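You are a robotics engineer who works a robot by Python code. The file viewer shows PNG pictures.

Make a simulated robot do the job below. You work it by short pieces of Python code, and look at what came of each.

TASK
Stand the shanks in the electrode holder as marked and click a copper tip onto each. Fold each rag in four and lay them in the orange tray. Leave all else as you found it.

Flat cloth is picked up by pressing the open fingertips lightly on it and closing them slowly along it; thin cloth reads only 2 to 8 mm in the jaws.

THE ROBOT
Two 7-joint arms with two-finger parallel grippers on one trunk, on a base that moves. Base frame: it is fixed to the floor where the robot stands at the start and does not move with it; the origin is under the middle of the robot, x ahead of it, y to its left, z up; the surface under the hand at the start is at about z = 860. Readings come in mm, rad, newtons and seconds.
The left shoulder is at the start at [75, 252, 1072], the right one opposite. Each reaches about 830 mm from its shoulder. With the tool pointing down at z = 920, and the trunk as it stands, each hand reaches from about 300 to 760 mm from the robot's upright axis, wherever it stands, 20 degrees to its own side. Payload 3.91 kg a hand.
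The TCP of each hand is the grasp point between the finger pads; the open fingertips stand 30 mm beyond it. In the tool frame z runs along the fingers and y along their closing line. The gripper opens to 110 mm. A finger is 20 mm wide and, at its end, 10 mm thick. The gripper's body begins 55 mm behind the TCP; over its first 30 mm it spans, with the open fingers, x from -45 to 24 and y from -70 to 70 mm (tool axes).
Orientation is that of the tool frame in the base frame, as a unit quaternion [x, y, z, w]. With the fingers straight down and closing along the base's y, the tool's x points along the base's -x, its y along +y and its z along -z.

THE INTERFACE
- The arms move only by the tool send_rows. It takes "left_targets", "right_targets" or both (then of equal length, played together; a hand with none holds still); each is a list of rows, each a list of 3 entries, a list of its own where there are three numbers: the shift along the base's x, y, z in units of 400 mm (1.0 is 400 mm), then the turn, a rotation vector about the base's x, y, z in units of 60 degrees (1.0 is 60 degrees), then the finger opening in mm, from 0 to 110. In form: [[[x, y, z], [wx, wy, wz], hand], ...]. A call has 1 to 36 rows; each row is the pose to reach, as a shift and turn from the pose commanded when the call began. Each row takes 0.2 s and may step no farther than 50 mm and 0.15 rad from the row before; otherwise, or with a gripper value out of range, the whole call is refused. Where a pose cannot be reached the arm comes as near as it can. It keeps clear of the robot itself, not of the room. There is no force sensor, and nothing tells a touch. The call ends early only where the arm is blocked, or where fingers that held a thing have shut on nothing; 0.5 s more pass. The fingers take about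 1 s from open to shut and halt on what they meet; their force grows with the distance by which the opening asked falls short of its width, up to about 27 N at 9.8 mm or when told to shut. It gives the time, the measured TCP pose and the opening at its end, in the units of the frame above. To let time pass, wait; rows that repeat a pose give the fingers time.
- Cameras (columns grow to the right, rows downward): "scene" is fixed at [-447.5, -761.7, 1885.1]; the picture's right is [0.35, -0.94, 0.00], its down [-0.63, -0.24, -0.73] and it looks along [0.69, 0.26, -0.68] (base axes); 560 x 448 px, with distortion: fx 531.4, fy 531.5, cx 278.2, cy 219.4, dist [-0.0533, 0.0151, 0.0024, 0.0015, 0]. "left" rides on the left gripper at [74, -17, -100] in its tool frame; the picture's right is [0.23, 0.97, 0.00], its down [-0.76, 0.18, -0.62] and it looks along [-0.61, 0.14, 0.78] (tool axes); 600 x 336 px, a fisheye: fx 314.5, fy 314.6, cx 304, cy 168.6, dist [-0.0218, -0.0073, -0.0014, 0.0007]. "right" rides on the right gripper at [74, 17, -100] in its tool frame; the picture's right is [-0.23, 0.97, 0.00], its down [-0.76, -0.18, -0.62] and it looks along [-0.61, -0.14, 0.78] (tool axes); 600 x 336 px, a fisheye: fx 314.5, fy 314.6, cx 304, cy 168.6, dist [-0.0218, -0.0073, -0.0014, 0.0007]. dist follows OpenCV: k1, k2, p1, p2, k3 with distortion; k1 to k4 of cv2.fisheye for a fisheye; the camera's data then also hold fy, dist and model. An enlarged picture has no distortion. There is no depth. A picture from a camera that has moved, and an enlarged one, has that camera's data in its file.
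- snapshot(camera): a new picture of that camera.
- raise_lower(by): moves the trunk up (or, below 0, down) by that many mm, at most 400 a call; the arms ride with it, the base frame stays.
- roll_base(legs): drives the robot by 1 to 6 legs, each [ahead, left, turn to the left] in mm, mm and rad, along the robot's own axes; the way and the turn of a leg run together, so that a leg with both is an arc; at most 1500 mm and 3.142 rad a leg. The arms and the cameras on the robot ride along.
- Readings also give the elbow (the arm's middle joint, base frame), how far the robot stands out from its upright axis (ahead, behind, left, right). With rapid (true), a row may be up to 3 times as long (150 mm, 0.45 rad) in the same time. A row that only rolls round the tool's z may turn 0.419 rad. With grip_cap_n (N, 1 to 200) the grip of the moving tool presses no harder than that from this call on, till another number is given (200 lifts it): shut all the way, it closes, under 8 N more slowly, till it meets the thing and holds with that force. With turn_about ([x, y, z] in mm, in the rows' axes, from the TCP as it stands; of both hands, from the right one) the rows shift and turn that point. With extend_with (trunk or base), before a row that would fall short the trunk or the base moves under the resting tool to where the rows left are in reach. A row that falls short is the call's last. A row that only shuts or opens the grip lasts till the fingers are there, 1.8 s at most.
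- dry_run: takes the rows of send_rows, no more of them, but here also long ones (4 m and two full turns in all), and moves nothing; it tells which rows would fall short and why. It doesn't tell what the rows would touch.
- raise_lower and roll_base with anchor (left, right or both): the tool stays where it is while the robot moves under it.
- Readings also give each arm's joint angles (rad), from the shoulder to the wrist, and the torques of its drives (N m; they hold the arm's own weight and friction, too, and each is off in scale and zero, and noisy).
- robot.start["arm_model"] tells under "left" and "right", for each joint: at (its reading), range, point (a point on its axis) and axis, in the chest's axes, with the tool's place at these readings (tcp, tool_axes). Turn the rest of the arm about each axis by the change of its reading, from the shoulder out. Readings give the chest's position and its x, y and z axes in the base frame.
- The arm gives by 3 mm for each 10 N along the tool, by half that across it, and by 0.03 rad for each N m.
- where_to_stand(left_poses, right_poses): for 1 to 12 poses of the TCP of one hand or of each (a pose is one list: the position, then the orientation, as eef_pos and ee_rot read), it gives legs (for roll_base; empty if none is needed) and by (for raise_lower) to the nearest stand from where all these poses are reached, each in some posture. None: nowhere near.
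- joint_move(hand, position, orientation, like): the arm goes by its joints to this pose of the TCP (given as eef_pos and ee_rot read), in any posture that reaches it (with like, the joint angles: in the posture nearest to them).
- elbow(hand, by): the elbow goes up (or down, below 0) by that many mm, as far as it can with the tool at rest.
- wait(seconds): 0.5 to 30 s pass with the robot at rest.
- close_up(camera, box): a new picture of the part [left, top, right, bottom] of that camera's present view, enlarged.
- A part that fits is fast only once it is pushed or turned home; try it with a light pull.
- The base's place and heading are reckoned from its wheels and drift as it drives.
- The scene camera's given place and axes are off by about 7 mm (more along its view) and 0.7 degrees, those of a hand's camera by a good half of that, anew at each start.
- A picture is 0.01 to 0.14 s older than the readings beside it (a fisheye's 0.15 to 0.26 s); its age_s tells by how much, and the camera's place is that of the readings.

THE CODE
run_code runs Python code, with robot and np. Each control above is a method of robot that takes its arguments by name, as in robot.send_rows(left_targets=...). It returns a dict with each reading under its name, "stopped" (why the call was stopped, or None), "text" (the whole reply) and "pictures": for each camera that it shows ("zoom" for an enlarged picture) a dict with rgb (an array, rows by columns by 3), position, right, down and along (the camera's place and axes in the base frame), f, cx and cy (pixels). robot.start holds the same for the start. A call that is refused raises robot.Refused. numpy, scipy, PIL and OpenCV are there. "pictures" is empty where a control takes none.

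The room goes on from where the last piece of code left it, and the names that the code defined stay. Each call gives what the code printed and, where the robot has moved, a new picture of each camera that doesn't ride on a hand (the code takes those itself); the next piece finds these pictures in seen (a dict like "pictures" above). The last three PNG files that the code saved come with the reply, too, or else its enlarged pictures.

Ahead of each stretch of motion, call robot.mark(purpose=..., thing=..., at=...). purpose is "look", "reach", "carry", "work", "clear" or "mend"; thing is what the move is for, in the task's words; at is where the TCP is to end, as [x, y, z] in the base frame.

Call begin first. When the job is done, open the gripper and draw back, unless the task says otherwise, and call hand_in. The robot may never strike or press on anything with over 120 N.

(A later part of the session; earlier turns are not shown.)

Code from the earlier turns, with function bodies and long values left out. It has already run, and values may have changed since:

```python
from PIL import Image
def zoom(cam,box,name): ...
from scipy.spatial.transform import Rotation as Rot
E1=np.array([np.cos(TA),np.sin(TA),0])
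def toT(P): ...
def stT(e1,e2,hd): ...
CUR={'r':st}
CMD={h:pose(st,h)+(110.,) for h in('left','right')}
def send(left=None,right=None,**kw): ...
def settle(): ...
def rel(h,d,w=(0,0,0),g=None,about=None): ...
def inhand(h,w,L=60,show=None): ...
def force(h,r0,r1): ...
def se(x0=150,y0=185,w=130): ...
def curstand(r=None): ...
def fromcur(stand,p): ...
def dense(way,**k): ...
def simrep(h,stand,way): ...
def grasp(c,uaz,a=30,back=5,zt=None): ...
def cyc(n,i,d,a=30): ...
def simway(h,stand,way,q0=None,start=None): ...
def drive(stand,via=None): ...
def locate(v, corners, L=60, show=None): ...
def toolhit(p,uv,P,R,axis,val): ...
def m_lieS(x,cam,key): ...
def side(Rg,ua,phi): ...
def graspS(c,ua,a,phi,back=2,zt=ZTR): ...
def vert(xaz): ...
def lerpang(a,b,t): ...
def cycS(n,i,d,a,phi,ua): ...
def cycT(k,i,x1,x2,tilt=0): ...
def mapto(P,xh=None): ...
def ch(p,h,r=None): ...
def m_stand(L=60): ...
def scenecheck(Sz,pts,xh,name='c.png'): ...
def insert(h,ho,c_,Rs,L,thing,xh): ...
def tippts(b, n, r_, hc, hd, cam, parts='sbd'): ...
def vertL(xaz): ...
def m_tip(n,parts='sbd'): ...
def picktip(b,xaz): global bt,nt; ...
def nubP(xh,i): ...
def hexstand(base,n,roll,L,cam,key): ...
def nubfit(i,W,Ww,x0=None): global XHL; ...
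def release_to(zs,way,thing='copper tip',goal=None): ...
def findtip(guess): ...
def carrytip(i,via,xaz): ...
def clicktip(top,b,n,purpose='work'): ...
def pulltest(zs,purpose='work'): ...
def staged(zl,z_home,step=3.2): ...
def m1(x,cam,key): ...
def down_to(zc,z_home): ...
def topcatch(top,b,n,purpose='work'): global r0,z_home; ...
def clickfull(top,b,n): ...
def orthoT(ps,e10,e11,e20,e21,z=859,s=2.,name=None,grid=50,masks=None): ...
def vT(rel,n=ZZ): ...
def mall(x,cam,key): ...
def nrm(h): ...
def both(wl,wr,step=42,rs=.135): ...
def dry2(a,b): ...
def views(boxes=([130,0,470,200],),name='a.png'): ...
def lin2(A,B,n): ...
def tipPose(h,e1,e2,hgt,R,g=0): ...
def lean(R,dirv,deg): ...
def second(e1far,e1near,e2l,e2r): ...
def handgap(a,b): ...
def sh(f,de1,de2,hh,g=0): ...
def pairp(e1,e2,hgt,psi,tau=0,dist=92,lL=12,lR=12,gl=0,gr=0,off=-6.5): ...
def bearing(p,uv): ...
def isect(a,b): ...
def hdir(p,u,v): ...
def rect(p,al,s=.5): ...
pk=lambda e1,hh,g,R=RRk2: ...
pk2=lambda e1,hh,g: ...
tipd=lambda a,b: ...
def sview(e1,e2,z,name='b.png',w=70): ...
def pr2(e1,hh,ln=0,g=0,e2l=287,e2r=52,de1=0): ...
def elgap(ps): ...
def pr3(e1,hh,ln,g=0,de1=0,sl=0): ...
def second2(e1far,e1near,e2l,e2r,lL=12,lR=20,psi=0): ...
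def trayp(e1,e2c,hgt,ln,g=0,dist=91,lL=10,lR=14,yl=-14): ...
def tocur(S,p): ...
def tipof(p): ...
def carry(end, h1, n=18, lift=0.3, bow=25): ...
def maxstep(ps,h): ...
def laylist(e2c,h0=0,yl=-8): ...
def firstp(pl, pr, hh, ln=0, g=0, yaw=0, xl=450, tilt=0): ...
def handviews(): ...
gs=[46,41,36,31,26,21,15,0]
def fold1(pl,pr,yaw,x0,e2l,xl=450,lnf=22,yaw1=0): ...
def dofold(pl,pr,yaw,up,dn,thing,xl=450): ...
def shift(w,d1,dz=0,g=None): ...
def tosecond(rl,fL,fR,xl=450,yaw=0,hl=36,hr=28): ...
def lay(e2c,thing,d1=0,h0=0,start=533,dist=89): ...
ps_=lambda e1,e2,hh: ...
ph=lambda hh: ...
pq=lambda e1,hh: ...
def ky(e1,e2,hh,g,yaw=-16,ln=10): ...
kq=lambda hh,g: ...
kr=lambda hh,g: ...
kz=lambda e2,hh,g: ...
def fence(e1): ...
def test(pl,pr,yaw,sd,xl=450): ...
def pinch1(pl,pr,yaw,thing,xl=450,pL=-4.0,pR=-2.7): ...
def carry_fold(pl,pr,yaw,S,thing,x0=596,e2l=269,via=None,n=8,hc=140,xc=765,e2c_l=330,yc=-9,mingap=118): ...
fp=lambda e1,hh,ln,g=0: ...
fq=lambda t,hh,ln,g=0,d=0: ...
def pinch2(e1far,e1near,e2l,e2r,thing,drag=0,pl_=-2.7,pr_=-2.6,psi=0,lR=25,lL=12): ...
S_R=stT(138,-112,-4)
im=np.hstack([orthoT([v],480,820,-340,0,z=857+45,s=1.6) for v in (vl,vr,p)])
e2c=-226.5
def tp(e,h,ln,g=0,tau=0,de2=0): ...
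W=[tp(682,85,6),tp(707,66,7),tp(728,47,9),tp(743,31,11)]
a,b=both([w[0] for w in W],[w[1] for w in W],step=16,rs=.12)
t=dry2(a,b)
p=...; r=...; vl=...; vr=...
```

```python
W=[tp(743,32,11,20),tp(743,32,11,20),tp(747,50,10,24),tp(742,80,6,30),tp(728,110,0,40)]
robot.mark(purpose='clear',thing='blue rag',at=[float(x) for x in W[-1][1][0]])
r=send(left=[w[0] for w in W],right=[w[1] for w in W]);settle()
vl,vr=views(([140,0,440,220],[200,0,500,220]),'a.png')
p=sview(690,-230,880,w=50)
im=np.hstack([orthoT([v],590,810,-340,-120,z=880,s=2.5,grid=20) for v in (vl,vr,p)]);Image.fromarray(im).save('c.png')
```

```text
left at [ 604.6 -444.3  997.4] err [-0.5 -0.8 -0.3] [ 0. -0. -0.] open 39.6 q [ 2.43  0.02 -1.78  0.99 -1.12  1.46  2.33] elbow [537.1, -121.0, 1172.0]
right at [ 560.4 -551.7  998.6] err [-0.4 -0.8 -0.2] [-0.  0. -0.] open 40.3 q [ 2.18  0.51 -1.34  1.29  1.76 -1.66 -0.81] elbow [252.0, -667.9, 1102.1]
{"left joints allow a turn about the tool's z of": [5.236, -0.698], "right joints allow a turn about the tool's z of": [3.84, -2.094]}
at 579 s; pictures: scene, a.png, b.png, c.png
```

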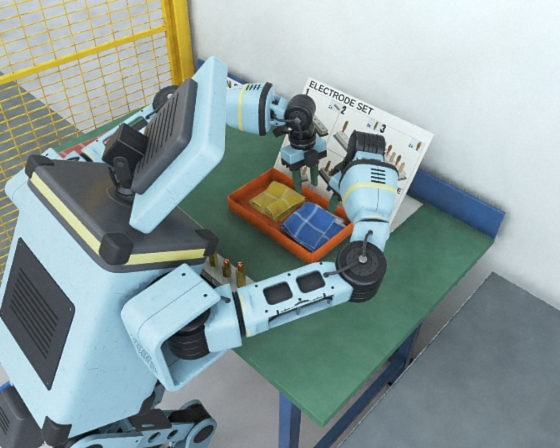

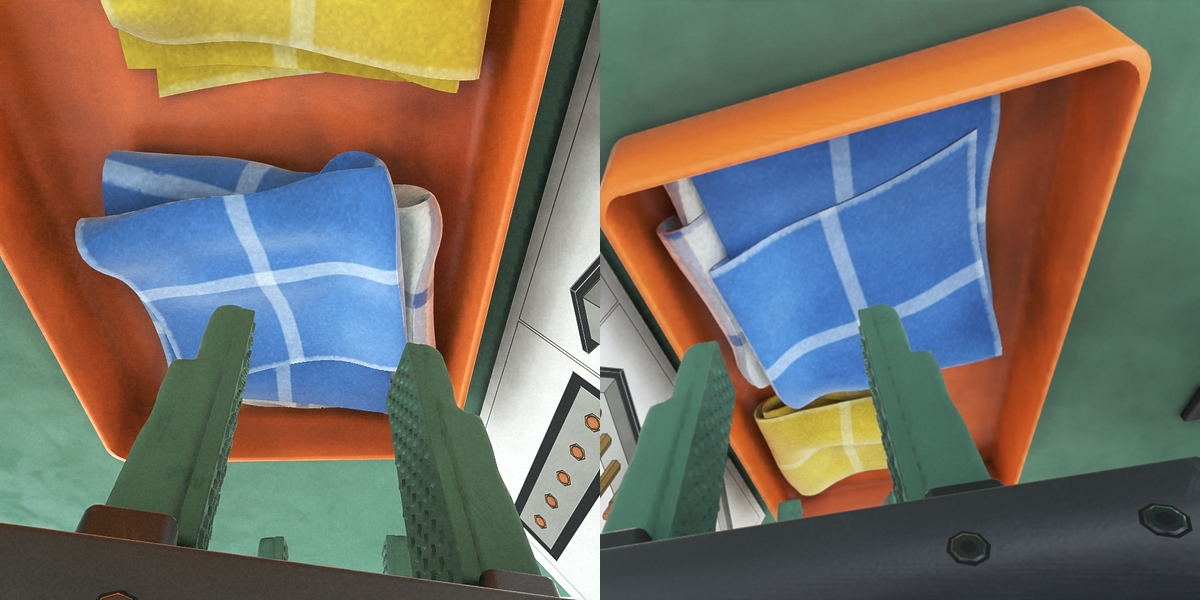

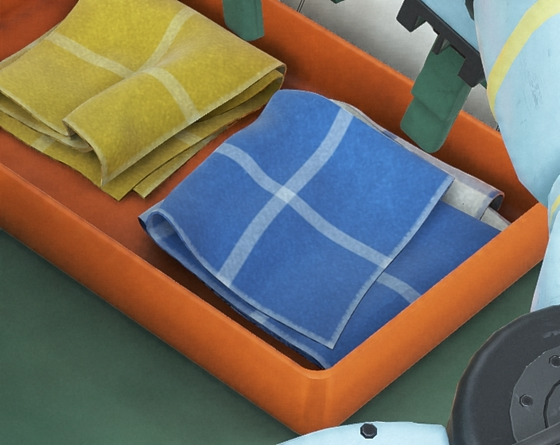

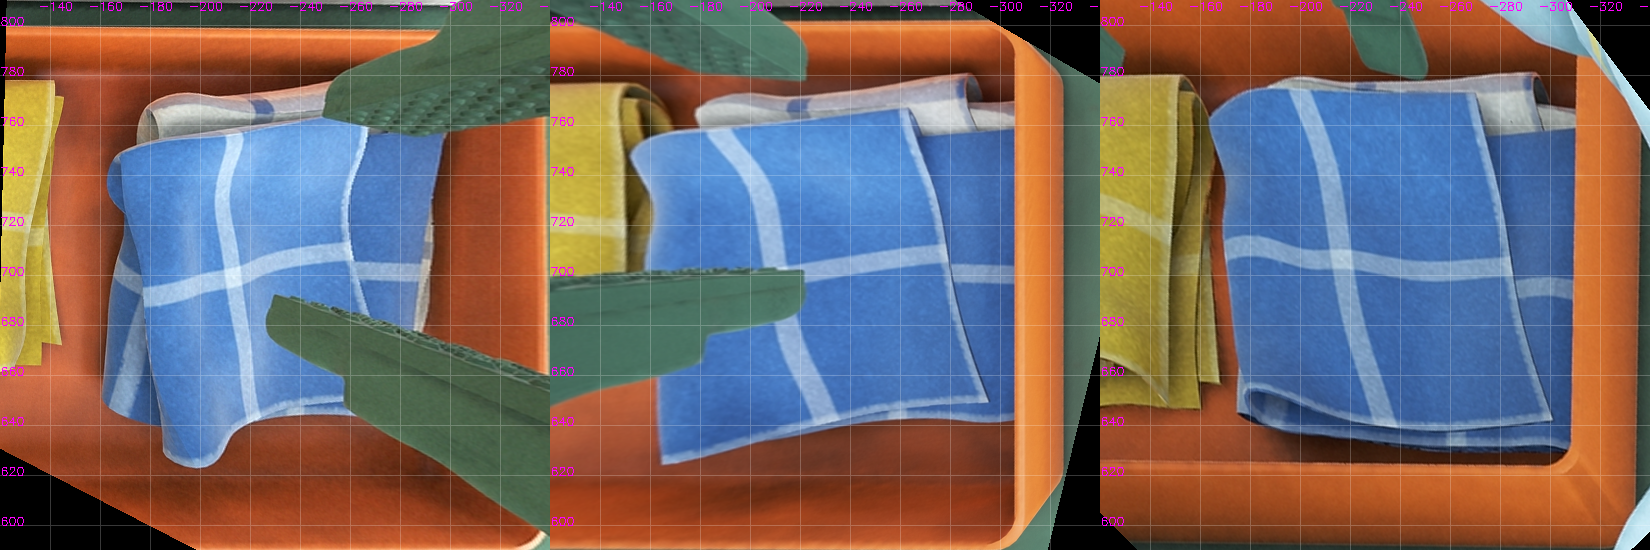

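```python
S_D=stT(-100,205,15)
hov=[tocur(S_D,p) for p in firstp((476,562),(464,362),112,0,46,yaw=-3.4)]
print([toT(tipof(p)).round() for p in hov])
a,b=both([hov[0]],[hov[1]],step=38,rs=.14);t=dry2(a,b);print(len(a),handgap(a,b),t)
if t.startswith('every'):
    robot.mark(purpose='reach',thing='red rag',at=[float(x) for x in firstp((476,562),(464,362),0)[1][0]])
    r=send(left=a,right=b)
    r=drive(S_D);settle();stand=curstand()
    vl,vr=handviews()
    p=sview(700,-160,880,w=60)
    im=np.hstack([orthoT([v],300,640,300,640,z=z,s=1.8) for v,z in ((vl,856),(vr,858.5))]);Image.fromarray(im).save('c.png')
    Image.fromarray(np.hstack([vl['rgb'],vr['rgb']])).save('a.png');print(toT(np.array(r['left_elbow'])),[toT(tipof(CMD[h])).round() for h in CMD])
```

```text
[array([794.,  41., 970.]), array([ 718., -144.,  972.])]
8 [51, 61, 67, 74, 82, 90, 103, 107] every row is in reach
left at [ 749.7 -264.5 1000. ] err [-0.2 -0.5  0. ] [0. 0. 0.] open 45.7 q [ 2.45  0.36 -1.88  1.01 -1.21  1.6   1.85] elbow [576.3, -12.8, 1175.2]
right at [ 608.7 -407.3 1002.2] err [-0.8 -0.7  0.3] [ 0. -0.  0.] open 46.4 q [ 2.27  0.05 -1.46  1.06  1.66 -1.75 -0.22] elbow [339.1, -546.2, 1133.9]
{"left joints allow a turn about the tool's z of": [4.887, -1.222], "right joints allow a turn about the tool's z of": [3.142, -2.618]}
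legs [[-202.21  339.84    0.33]] stopped None now [ -9.6 226.9  -7.1] wanted [-14.5 227.6  -7.4] {} [710.0, 310.0, 420.0, 310.0] [46.5, 219.9, 1088.9]
[ 182.68  636.26 1175.2 ] [array([478., 563., 970.]), array([467., 363., 972.])]
at 585 s; pictures: scene, b.png, c.png, a.png
```

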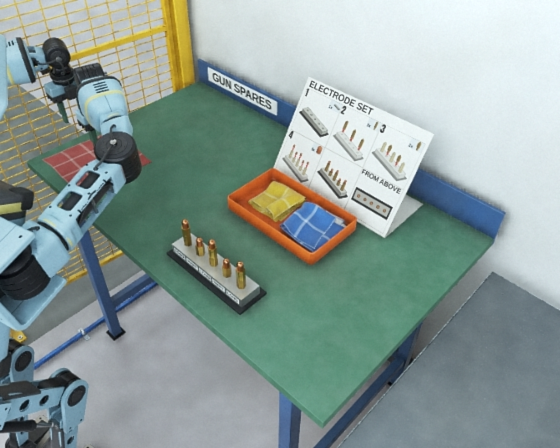

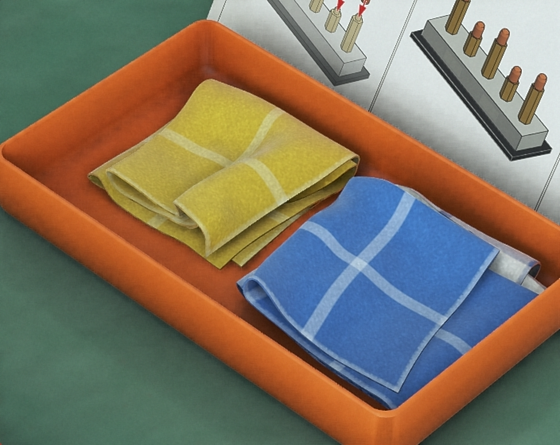

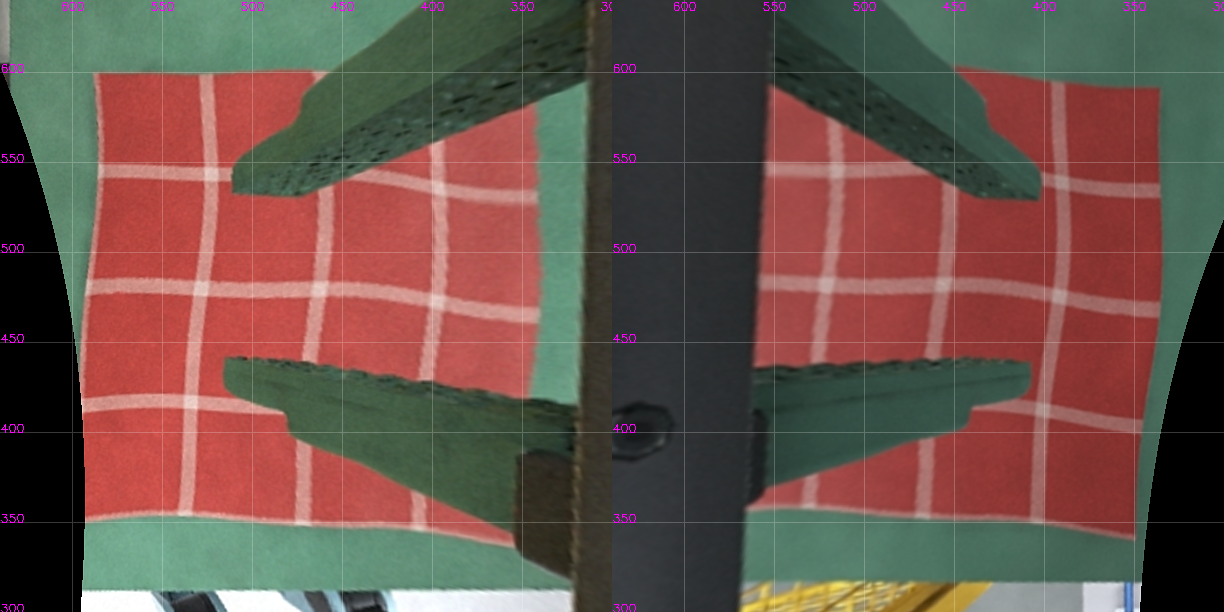

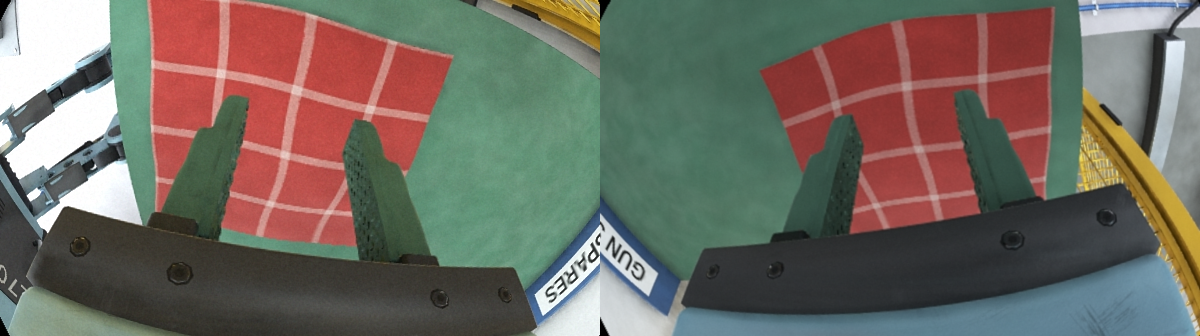

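```python
pl,pr=(472.5,566),(465,362)
r=pinch1(pl,pr,-2.2,'red rag',pL=-3.9,pR=-2.7)
vl,vr=views(([60,0,560,240],),'a.png')
im=np.hstack([orthoT([v],340,600,e_,e_+140,z=z,s=2.6,grid=20) for v,z,e_ in ((vl,856,480),(vr,858.5,310))]);Image.fromarray(im).save('c.png')
```

```text
left at [653.  341.3 887. ] err [ 0.4 -2.2  2.9] [-0.   -0.01 -0.  ] open 2.2 q [ 2.29  0.41 -1.92  1.13 -1.31  1.4   1.92] elbow [420.2, 534.0, 1123.0]
right at [568.4 156.6 889.9] err [ 0.4 -1.4  2.7] [-0.  0.  0.] open 2.5 q [ 2.1   0.08 -1.54  1.14  1.55 -1.6  -0.21] elbow [365.0, -72.0, 1073.8]
{"left joints allow a turn about the tool's z of": [4.887, -1.047], "right joints allow a turn about the tool's z of": [3.142, -2.793]}
[-2.17  0.02 -4.31] [-0.84  1.18 -5.3 ]
at 590 s; pictures: scene, a.png, c.png
```

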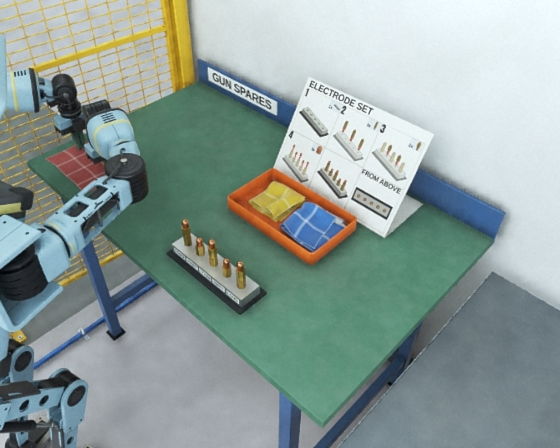

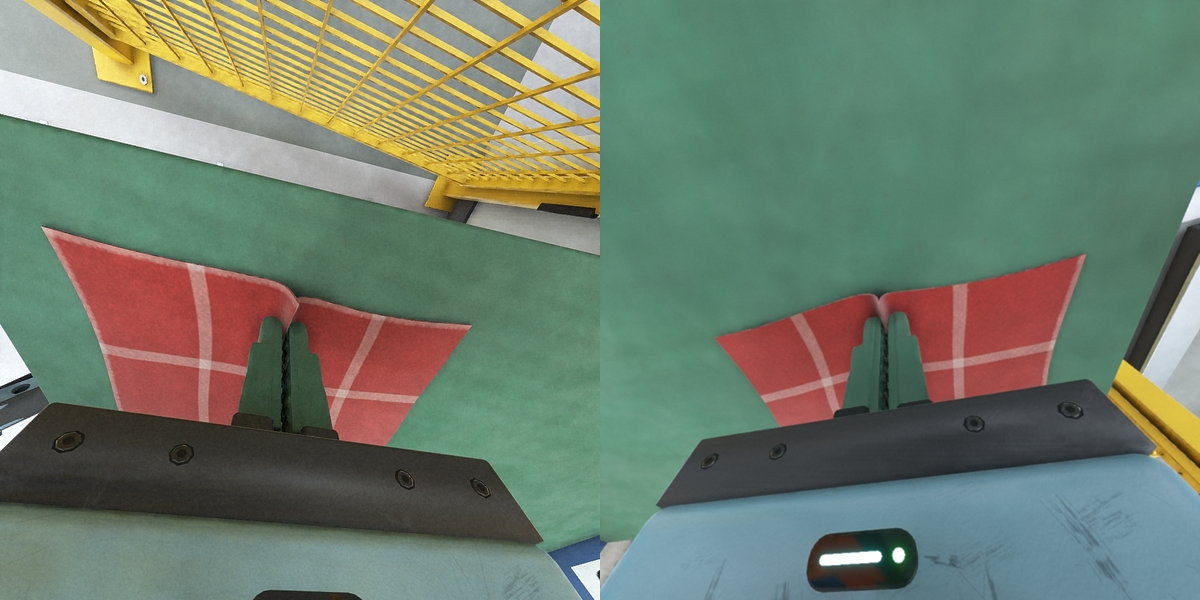

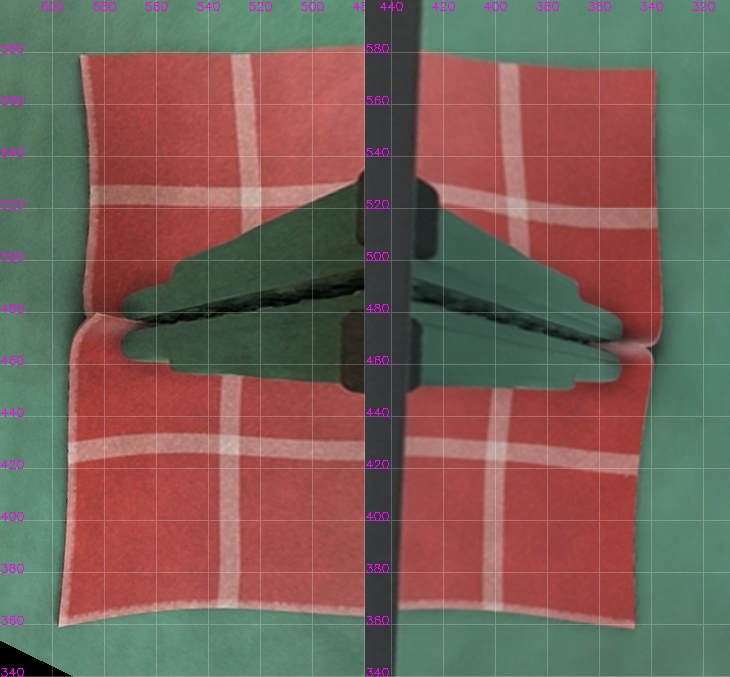

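```python
print(pl,pr,curstand(),gs)
print({h:(toT(tipof(CMD[h])).round(1),CMD[h][2]) for h in CMD})
p=robot.snapshot(camera='scene')['pictures']['scene'];Image.fromarray(p['rgb']).resize((1120,896)).save('s.png')
A=robot.snapshot(camera='left')['pictures']['left'];B=robot.snapshot(camera='right')['pictures']['right']
Image.fromarray(np.hstack([A['rgb'],B['rgb']])).save('a.png')
```

```text
(472.5, 566) (465, 362) (-9.5, 226.5, np.float64(-7.104676659622208)) [46, 41, 36, 31, 26, 21, 15, 0]
{'left': (array([472.5, 566. , 854.1]), 0), 'right': (array([465. , 362. , 857.2]), 0)}
at 590 s; pictures: s.png, a.png
```

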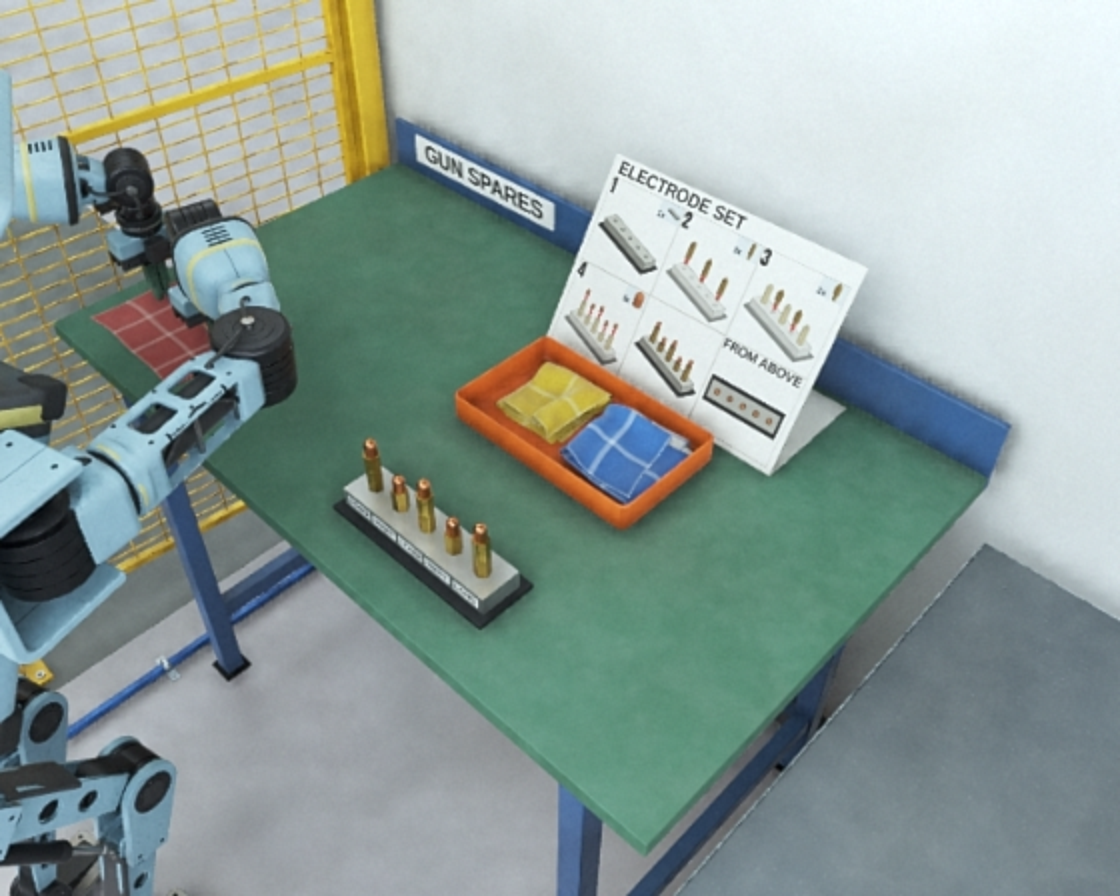

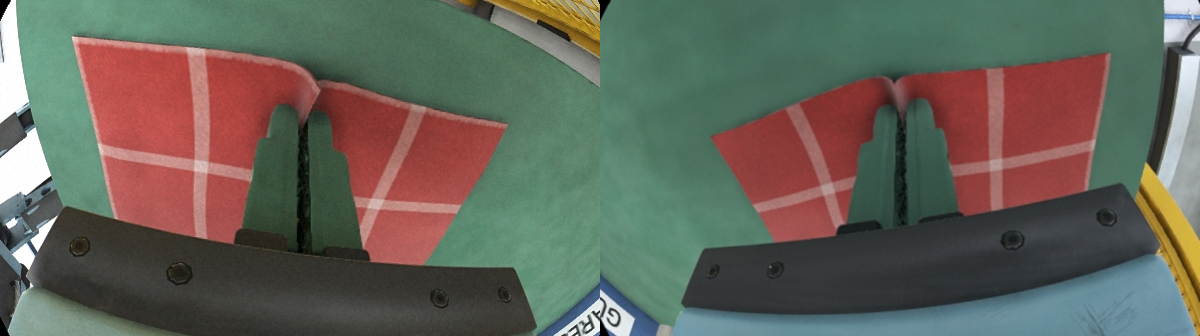

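```python
S_Y=stT(142,164,-2);yaw=-2.2
D=np.linalg.norm(np.array(pl)-np.array(pr)-[0,6.5]);print(D)
def liftplan(xc,e2c_l,yc,hc=146,n=10,lift=.5):
    v=np.array([-np.sin(np.radians(yc)),np.cos(np.radians(yc))])
    end=[tocur(S_Y,p) for p in firstp((xc,e2c_l),np.array([xc,e2c_l-6.5])-v*D,hc,yaw=yc)]
    s=firstp(pl,pr,6,0,0,yaw);keep=dict(CMD);CMD['left'],CMD['right']=s
    a,b=carry(end,0,n=n,lift=lift);CMD.update(keep);a=[s[0]]+a;b=[s[1]]+b
    return a,b,end
for xc,e2c_l,yc,n in [(588,269,0,13),(620,269,-3,12),(660,275,-6,11),(700,285,-9,10),(782,305,-12,8)]:
    a,b,end=liftplan(xc,e2c_l,yc,n=n)
    t=dry2(a,b);o=simway('left',curstand(),a);gap=(fence(o[:,8])-o[:,9])
    print(xc,t[:90],maxstep(a,'left'),maxstep(b,'right'),'fence',gap.round(),[toT(tipof(p)).round() for p in end])
print(CUR['r']['left_elbow'],toT(np.array(CUR['r']['left_elbow'])))
```

```text
197.64235376052372
588 every row is in reach (34, 0.033) (28, 0.033) fence [134. 135. 135. 136. 136. 134. 129. 123. 118. 116. 115. 115. 116. 117.] [array([ 300.,  438., 1004.]), array([ 360.,  243., 1006.])]
620 every row is in reach (32, 0.03) (27, 0.03) fence [134. 135. 136. 136. 137. 134. 130. 126. 122. 121. 121. 122. 122.] [array([ 330.,  448., 1004.]), array([ 381.,  250., 1006.])]
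660 every row is in reach (27, 0.027) (26, 0.027) fence [134. 135. 136. 137. 138. 136. 133. 130. 129. 128. 128. 128.] [array([ 367.,  465., 1004.]), array([ 407.,  265., 1006.])]
700 every row is in reach (29, 0.023) (29, 0.023) fence [134. 135. 137. 139. 140. 139. 138. 137. 136. 135. 135.] [array([ 402.,  487., 1004.]), array([ 432.,  285., 1006.])]
782 every row is in reach (36, 0.02) (36, 0.02) fence [134. 136. 138. 142. 149. 157. 164. 168. 169.] [array([ 475.,  530., 1004.]), array([ 495.,  327., 1006.])]
[420.2, 534.0, 1123.0] [ 185.57  653.67 1123.  ]
at 590 s; pictures: scene
```

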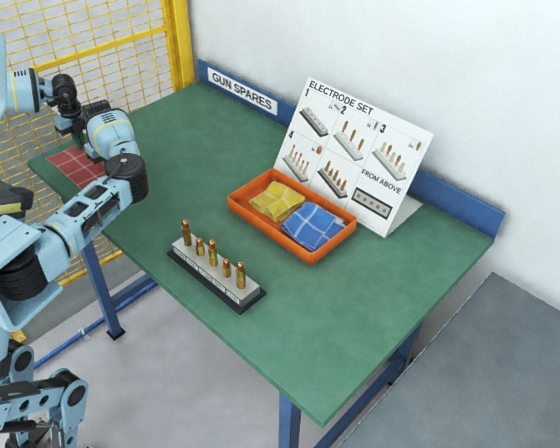

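```python
a,b,end=liftplan(588,269,0,n=13)
robot.mark(purpose='work',thing='red rag',at=[float(x) for x in firstp((710,269),(710,269-D-6.5),13)[1][0]])
r=send(left=a,right=b)
if min(r['left_opening'],r['right_opening'])>1 and not r['stopped']:
    r=drive(S_Y)
    print({h:toT(tipof(CMD[h])).round(1) for h in CMD})
A=robot.snapshot(camera='left')['pictures']['left'];B=robot.snapshot(camera='right')['pictures']['right']
Image.fromarray(np.hstack([A['rgb'],B['rgb']])).save('a.png')
_=sview(600,170,930,w=90)
```

```text
left at [ 445.3  290.  1034.3] err [ 0.9 -1.3  0.3] [0.   0.01 0.  ] open 2.2 q [ 2.7   0.56 -1.83  1.9  -1.07  1.49  2.86] elbow [365.1, 584.9, 1237.0]
right at [ 426.    86.8 1035.6] err [-0.1 -1.4 -0.3] [-0.  0.  0.] open 2.5 q [ 2.35  0.46 -1.4   1.83  1.85 -1.78 -0.19] elbow [317.0, -192.0, 1155.1]
{"left joints allow a turn about the tool's z of": [5.934, -0.175], "right joints allow a turn about the tool's z of": [3.491, -2.793]}
legs [[231.31 -69.3   -0.3 ]] stopped None now [189.2  93.6 -24.5] wanted [193.7  97.7 -24.4] {} [510.0, 310.0, 470.0, 440.0] [241.5, 73.2, 1088.9]
{'left': array([ 585.1,  265.5, 1003.6]), 'right': array([ 584.9,   61.3, 1005.1])}
at 598 s; pictures: scene, a.png, b.png
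```

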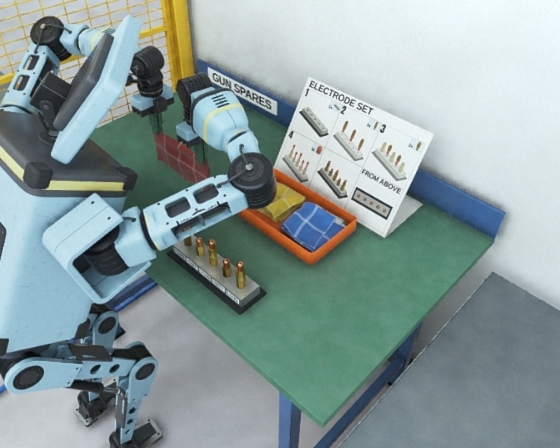

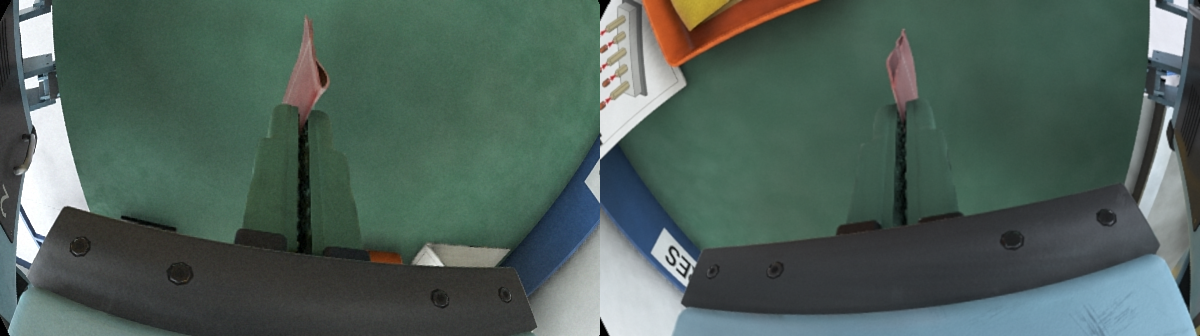

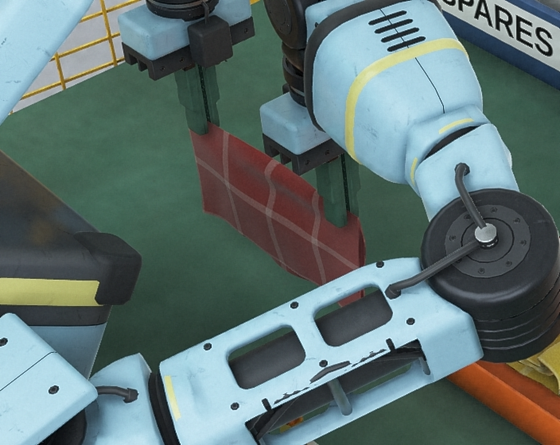

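```python
x0=594;e2l=268
def at1(d,hh,ln,g=0): return firstp((x0+d,e2l),(x0+d,e2l-6.5-D),hh,ln,g,0)
dn=[at1(*v) for v in [(-4,128,0),(14,108,1),(44,80,7),(80,44,15),(114,13,22)]]
a,b=both([w[0] for w in dn],[w[1] for w in dn],step=21,rs=.11);t=dry2(a,b);print(t,len(a),tipd(a,b))
if t.startswith('every'):
    robot.mark(purpose='work',thing='red rag',at=[float(x) for x in b[-1][0]])
    r=send(left=a,right=b)
A=robot.snapshot(camera='left')['pictures']['left'];B=robot.snapshot(camera='right')['pictures']['right']
Image.fromarray(np.hstack([A['rgb'],B['rgb']])).save('a.png')
_=sview(650,170,870,w=90)
```

```text
every row is in reach 11 [198, 198, 198, 198, 198, 198, 198, 198, 198, 198, 198]
left at [766.8 -25.9 898.8] err [-0.5  0.1  0.1] [-0. -0.  0.] open 2.2 q [ 2.27  0.25 -1.92  1.02 -1.02  1.69  2.32] elbow [682.1, 211.1, 1120.1]
right at [ 688.8 -214.3  900.9] err [-0.9  0.2  0.3] [-0.  0. -0.] open 2.5 q [ 2.1   0.11 -1.55  0.84  1.8  -1.87 -0.83] elbow [454.0, -307.2, 1074.9]
{"left joints allow a turn about the tool's z of": [5.411, -0.698], "right joints allow a turn about the tool's z of": [3.84, -2.094]}
at 601 s; pictures: scene, a.png, b.png
```

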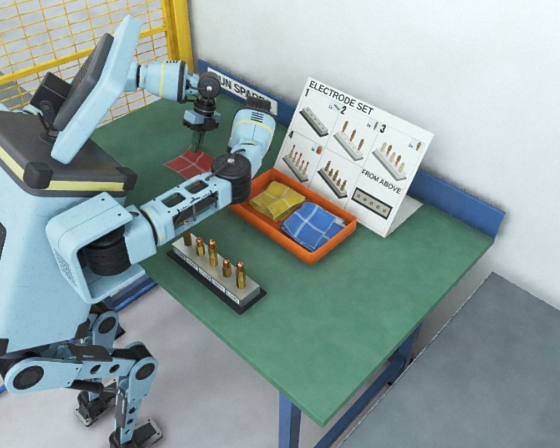

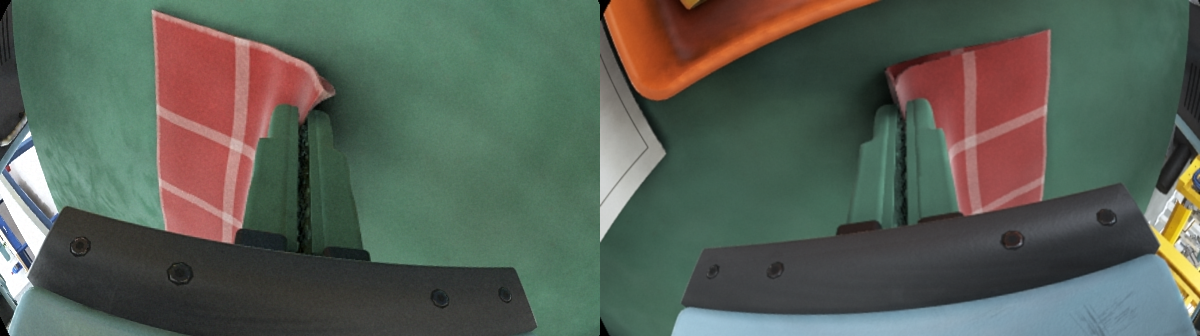

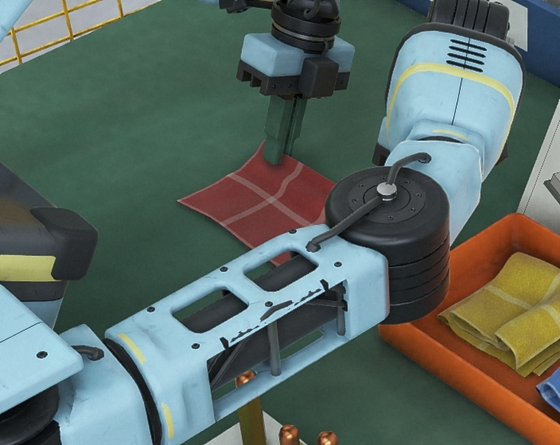

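```python
A=zoom('left',[110,0,370,240],'l.png');B=zoom('right',[240,0,500,240],'r.png')
CA,CB=ch(A,'left'),ch(B,'right')
_=sview(620,230,858,w=45)
```

```text
at 601 s; pictures: l.png, r.png, b.png
```

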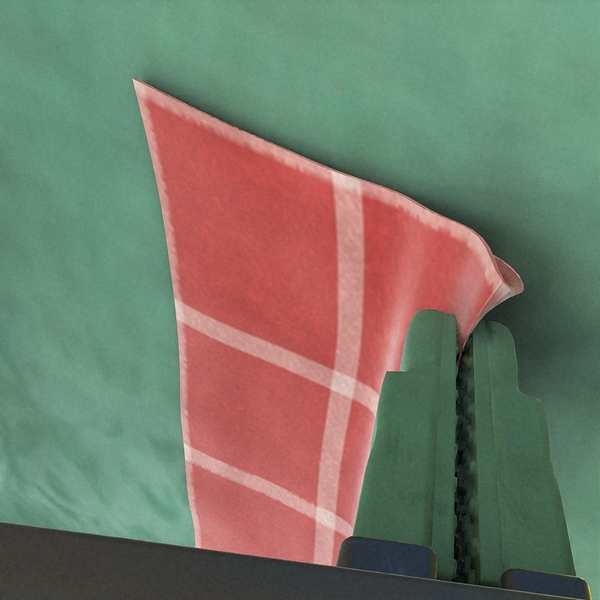

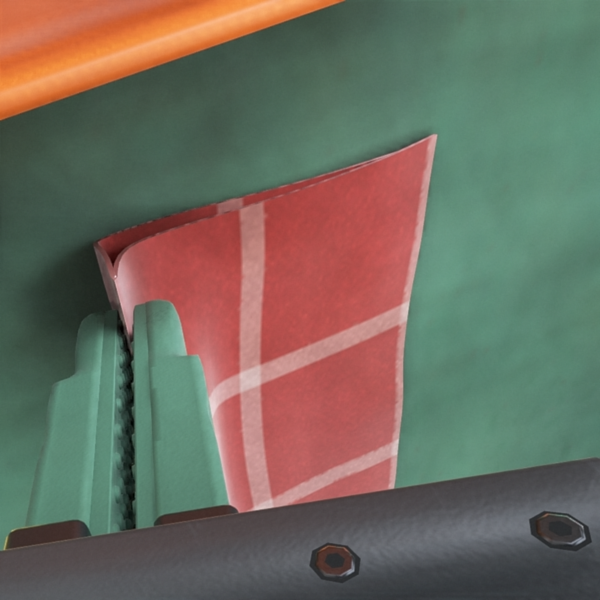

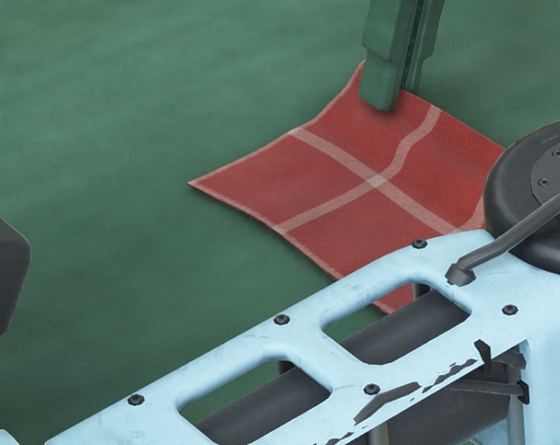

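```python
def hit(p,u,v,z):
    d=p['along']+np.array(p['right'])*(u-p['cx'])/p['f']+np.array(p['down'])*(v-p['cy'])/p['f'];P=np.array(p['position']);return toT(P+d*(z-P[2])/d[2])
for nm,C,pts,z in (('L',CA,[(134,79),(347,178),(175,309),(186,453),(197,545),(343,388),(328,520)],859),('R',CB,[(436,135),(252,202),(228,207),(409,313),(398,450),(250,378)],860.5)):
    for u,v in pts: print(nm,(u,v),hit(C,u,v,z).round(1))
print({h:toT(tipof(CMD[h])).round(1) for h in CMD})
A2=zoom('left',[135,0,215,80],'l.png');B2=zoom('right',[280,20,400,100],'r.png');B3=zoom('right',[400,120,490,215],'r2.png')
```

```text
L (134, 79) [601.4 298.8 859. ]
L (347, 178) [666.3 294.2 859. ]
L (175, 309) [607.9 233.9 859. ]
L (186, 453) [606.6 168.7 859. ]
L (197, 545) [607.8 111.7 859. ]
L (343, 388) [672.1 232.5 859. ]
L (328, 520) [672.4 170.7 859. ]
R (436, 135) [599.7  46.7 860.5]
R (252, 202) [661.5  45.5 860.5]
R (228, 207) [668.8  44.4 860.5]
R (409, 313) [604.3 103.3 860.5]
R (398, 450) [604.1 168.6 860.5]
R (250, 378) [668.5 100.8 860.5]
{'left': array([708., 268., 871.]), 'right': array([708. ,  63.9, 872.9])}
at 601 s; pictures: l.png, r.png, r2.png
```

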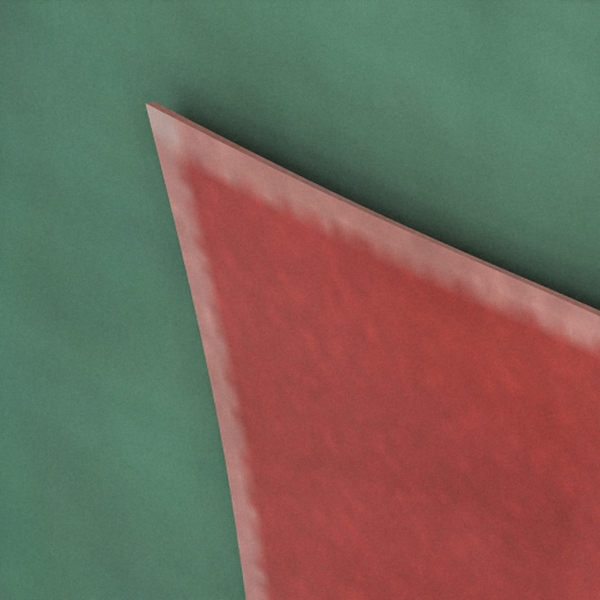

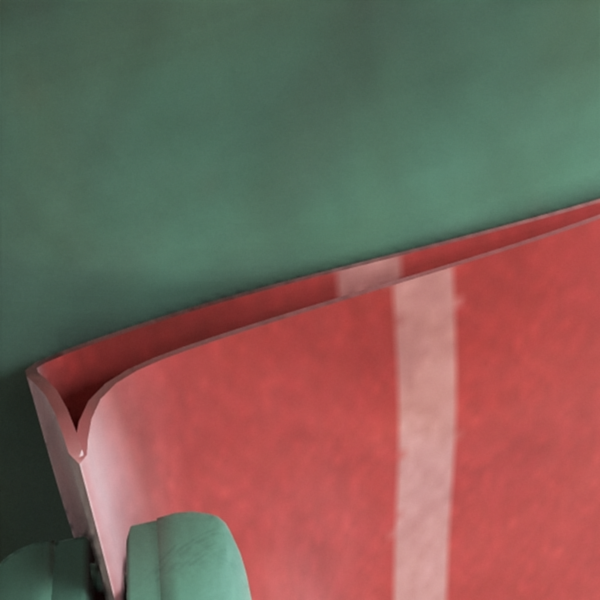

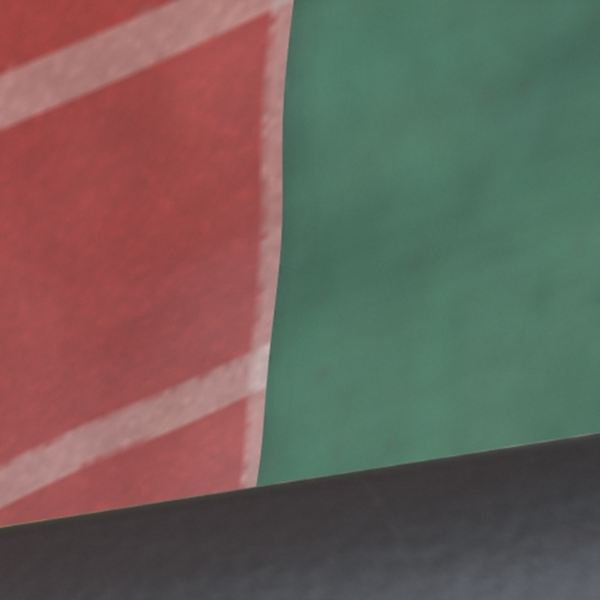

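```python
_=sview(605,265,858,name='b.png',w=20)
A2=zoom('left',[140,0,300,110],'l.png');B2=zoom('right',[385,15,465,95],'r.png')
```

```text
at 601 s; pictures: b.png, l.png, r.png
```

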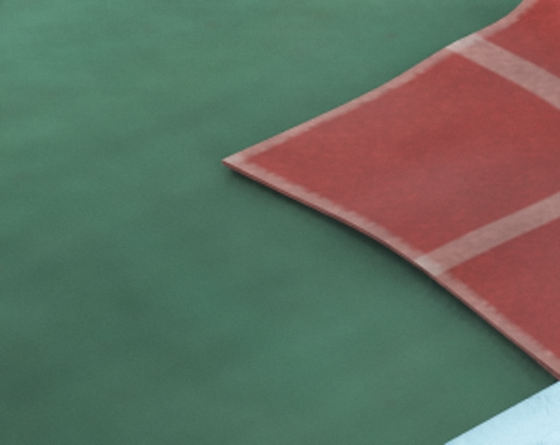

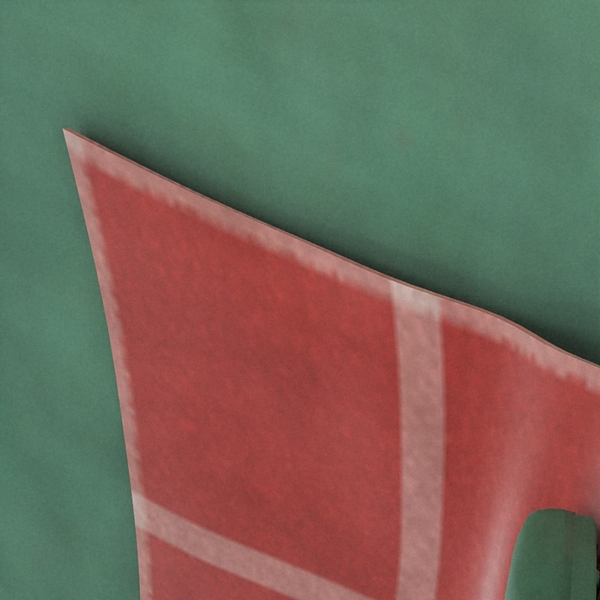

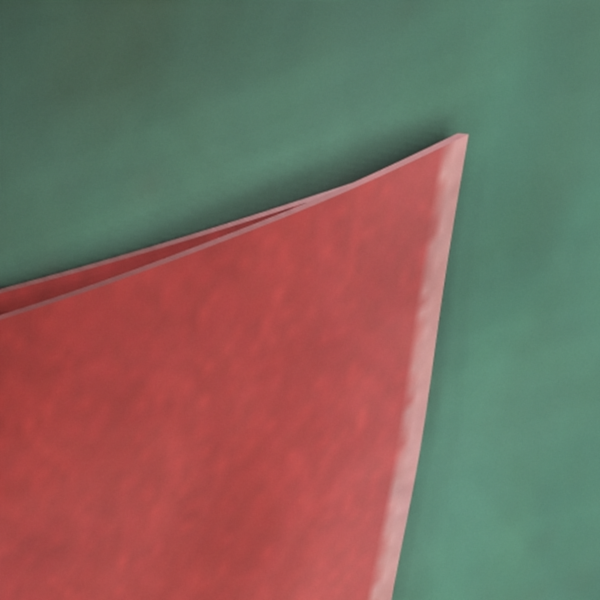

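```python
W=[at1(*v) for v in [(126,13,21),(138,13,20),(150,13,19)]]
a,b=[w[0] for w in W],[w[1] for w in W];t=dry2(a,b);print(t)
if t.startswith('every'):
    robot.mark(purpose='work',thing='red rag',at=[float(x) for x in b[-1][0]])
    r=send(left=a,right=b)
A=zoom('left',[110,0,370,240],'l.png');B=zoom('right',[240,0,500,240],'r.png')
CA,CB=ch(A,'left'),ch(B,'right')
_=sview(645,245,858,name='b.png',w=28)
```

```text
every row is in reach
left at [798.7 -39.  899.6] err [-0.5  0.1  0.3] [-0.   -0.    0.01] open 2.2 q [ 2.25  0.16 -1.92  0.8  -1.05  1.71  2.21] elbow [673.9, 181.9, 1112.0]
right at [ 720.  -227.3  900.9] err [-1.6  0.3 -0.3] [ 0. -0. -0.] open 2.5 q [ 2.12 -0.02 -1.56  0.56  1.74 -1.86 -1.  ] elbow [470.0, -268.0, 1077.9]
{"left joints allow a turn about the tool's z of": [5.236, -0.873], "right joints allow a turn about the tool's z of": [4.014, -1.92]}
at 602 s; pictures: scene, l.png, r.png, b.png
```

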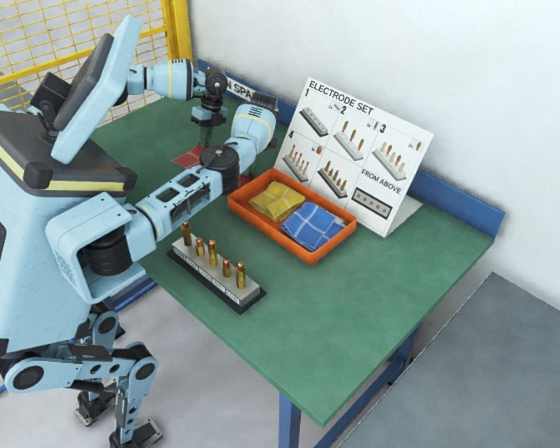

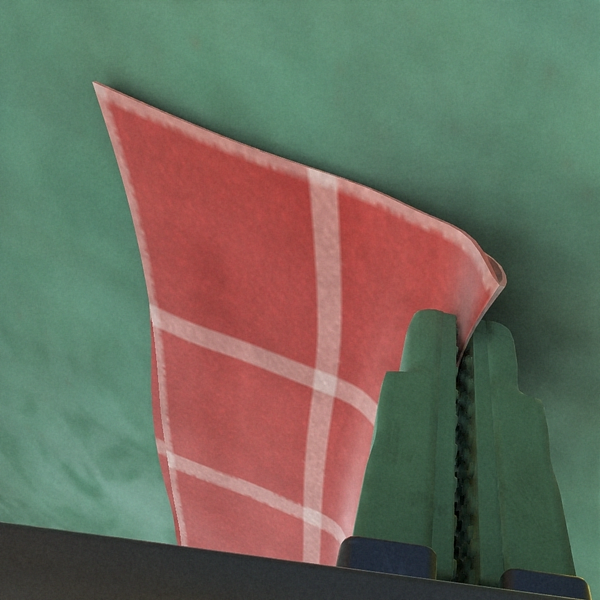

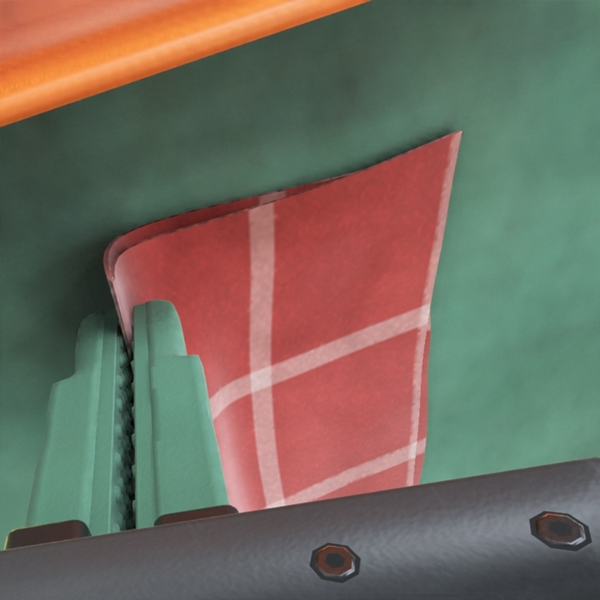

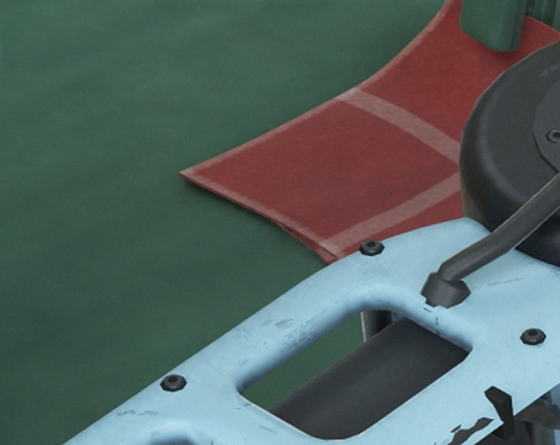

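```python
A2=zoom('left',[120,110,230,220],'l.png');B2=zoom('right',[380,110,490,220],'r.png');B3=zoom('right',[330,15,470,100],'r2.png')
for nm,C,pts,z in (('L',CA,[(93,82),(322,172),(150,315),(156,445),(169,450),(175,545)],859),('R',CB,[(461,131),(261,208),(272,197),(430,313),(426,445),(418,448),(355,175)],860.5)):
    for u,v in pts: print(nm,(u,v),hit(C,u,v,z).round(1))
```

```text
L (93, 82) [629.8 296.  859. ]
L (322, 172) [697.  294.1 859. ]
L (150, 315) [638.7 231.2 859. ]
L (156, 445) [633.7 171.4 859. ]
L (169, 450) [639.7 171.8 859. ]
L (175, 545) [636.5 111.4 859. ]
R (461, 131) [633.3  45.7 860.5]
R (261, 208) [696.7  46.7 860.5]
R (272, 197) [693.2  44.9 860.5]
R (430, 313) [637.1 102.1 860.5]
R (426, 445) [631.7 165.8 860.5]
R (418, 448) [635.6 165.5 860.5]
R (355, 175) [667.6  47.1 860.5]
at 602 s; pictures: l.png, r.png, r2.png
```

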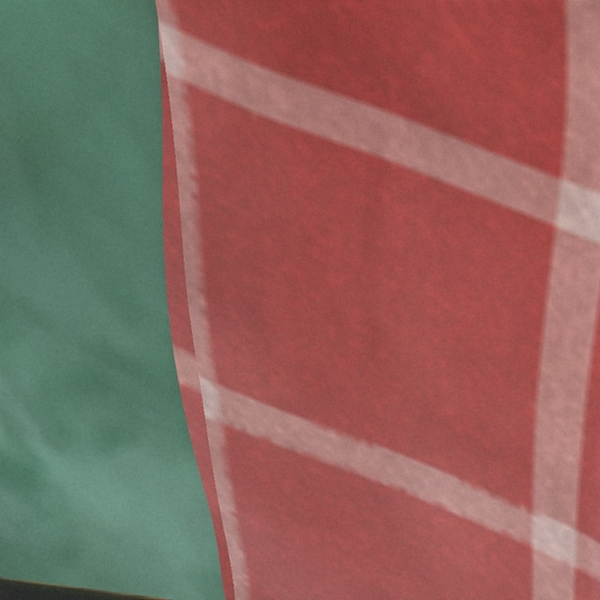

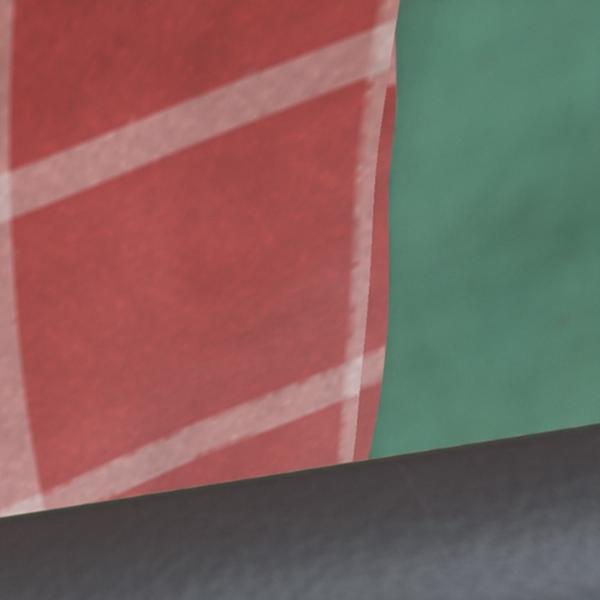

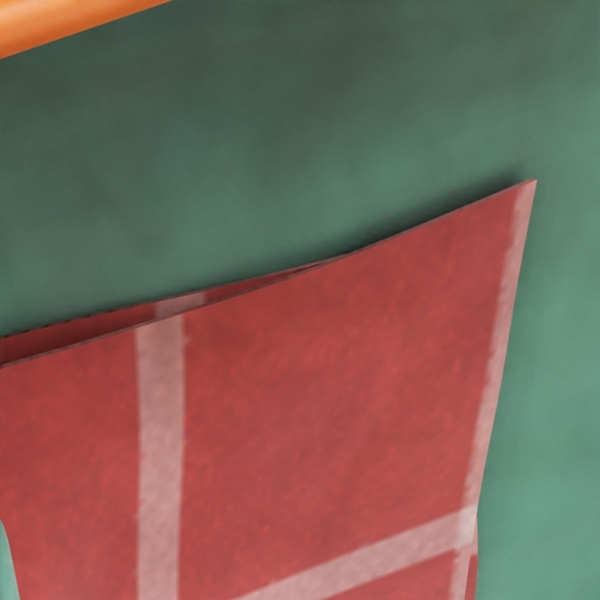

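```python
_=sview(636,262,858,name='b.png',w=14)
A2=zoom('left',[120,0,260,100],'l.png');A3=zoom('left',[250,30,350,130],'l2.png')
```

```text
at 602 s; pictures: b.png, l.png, l2.png
```

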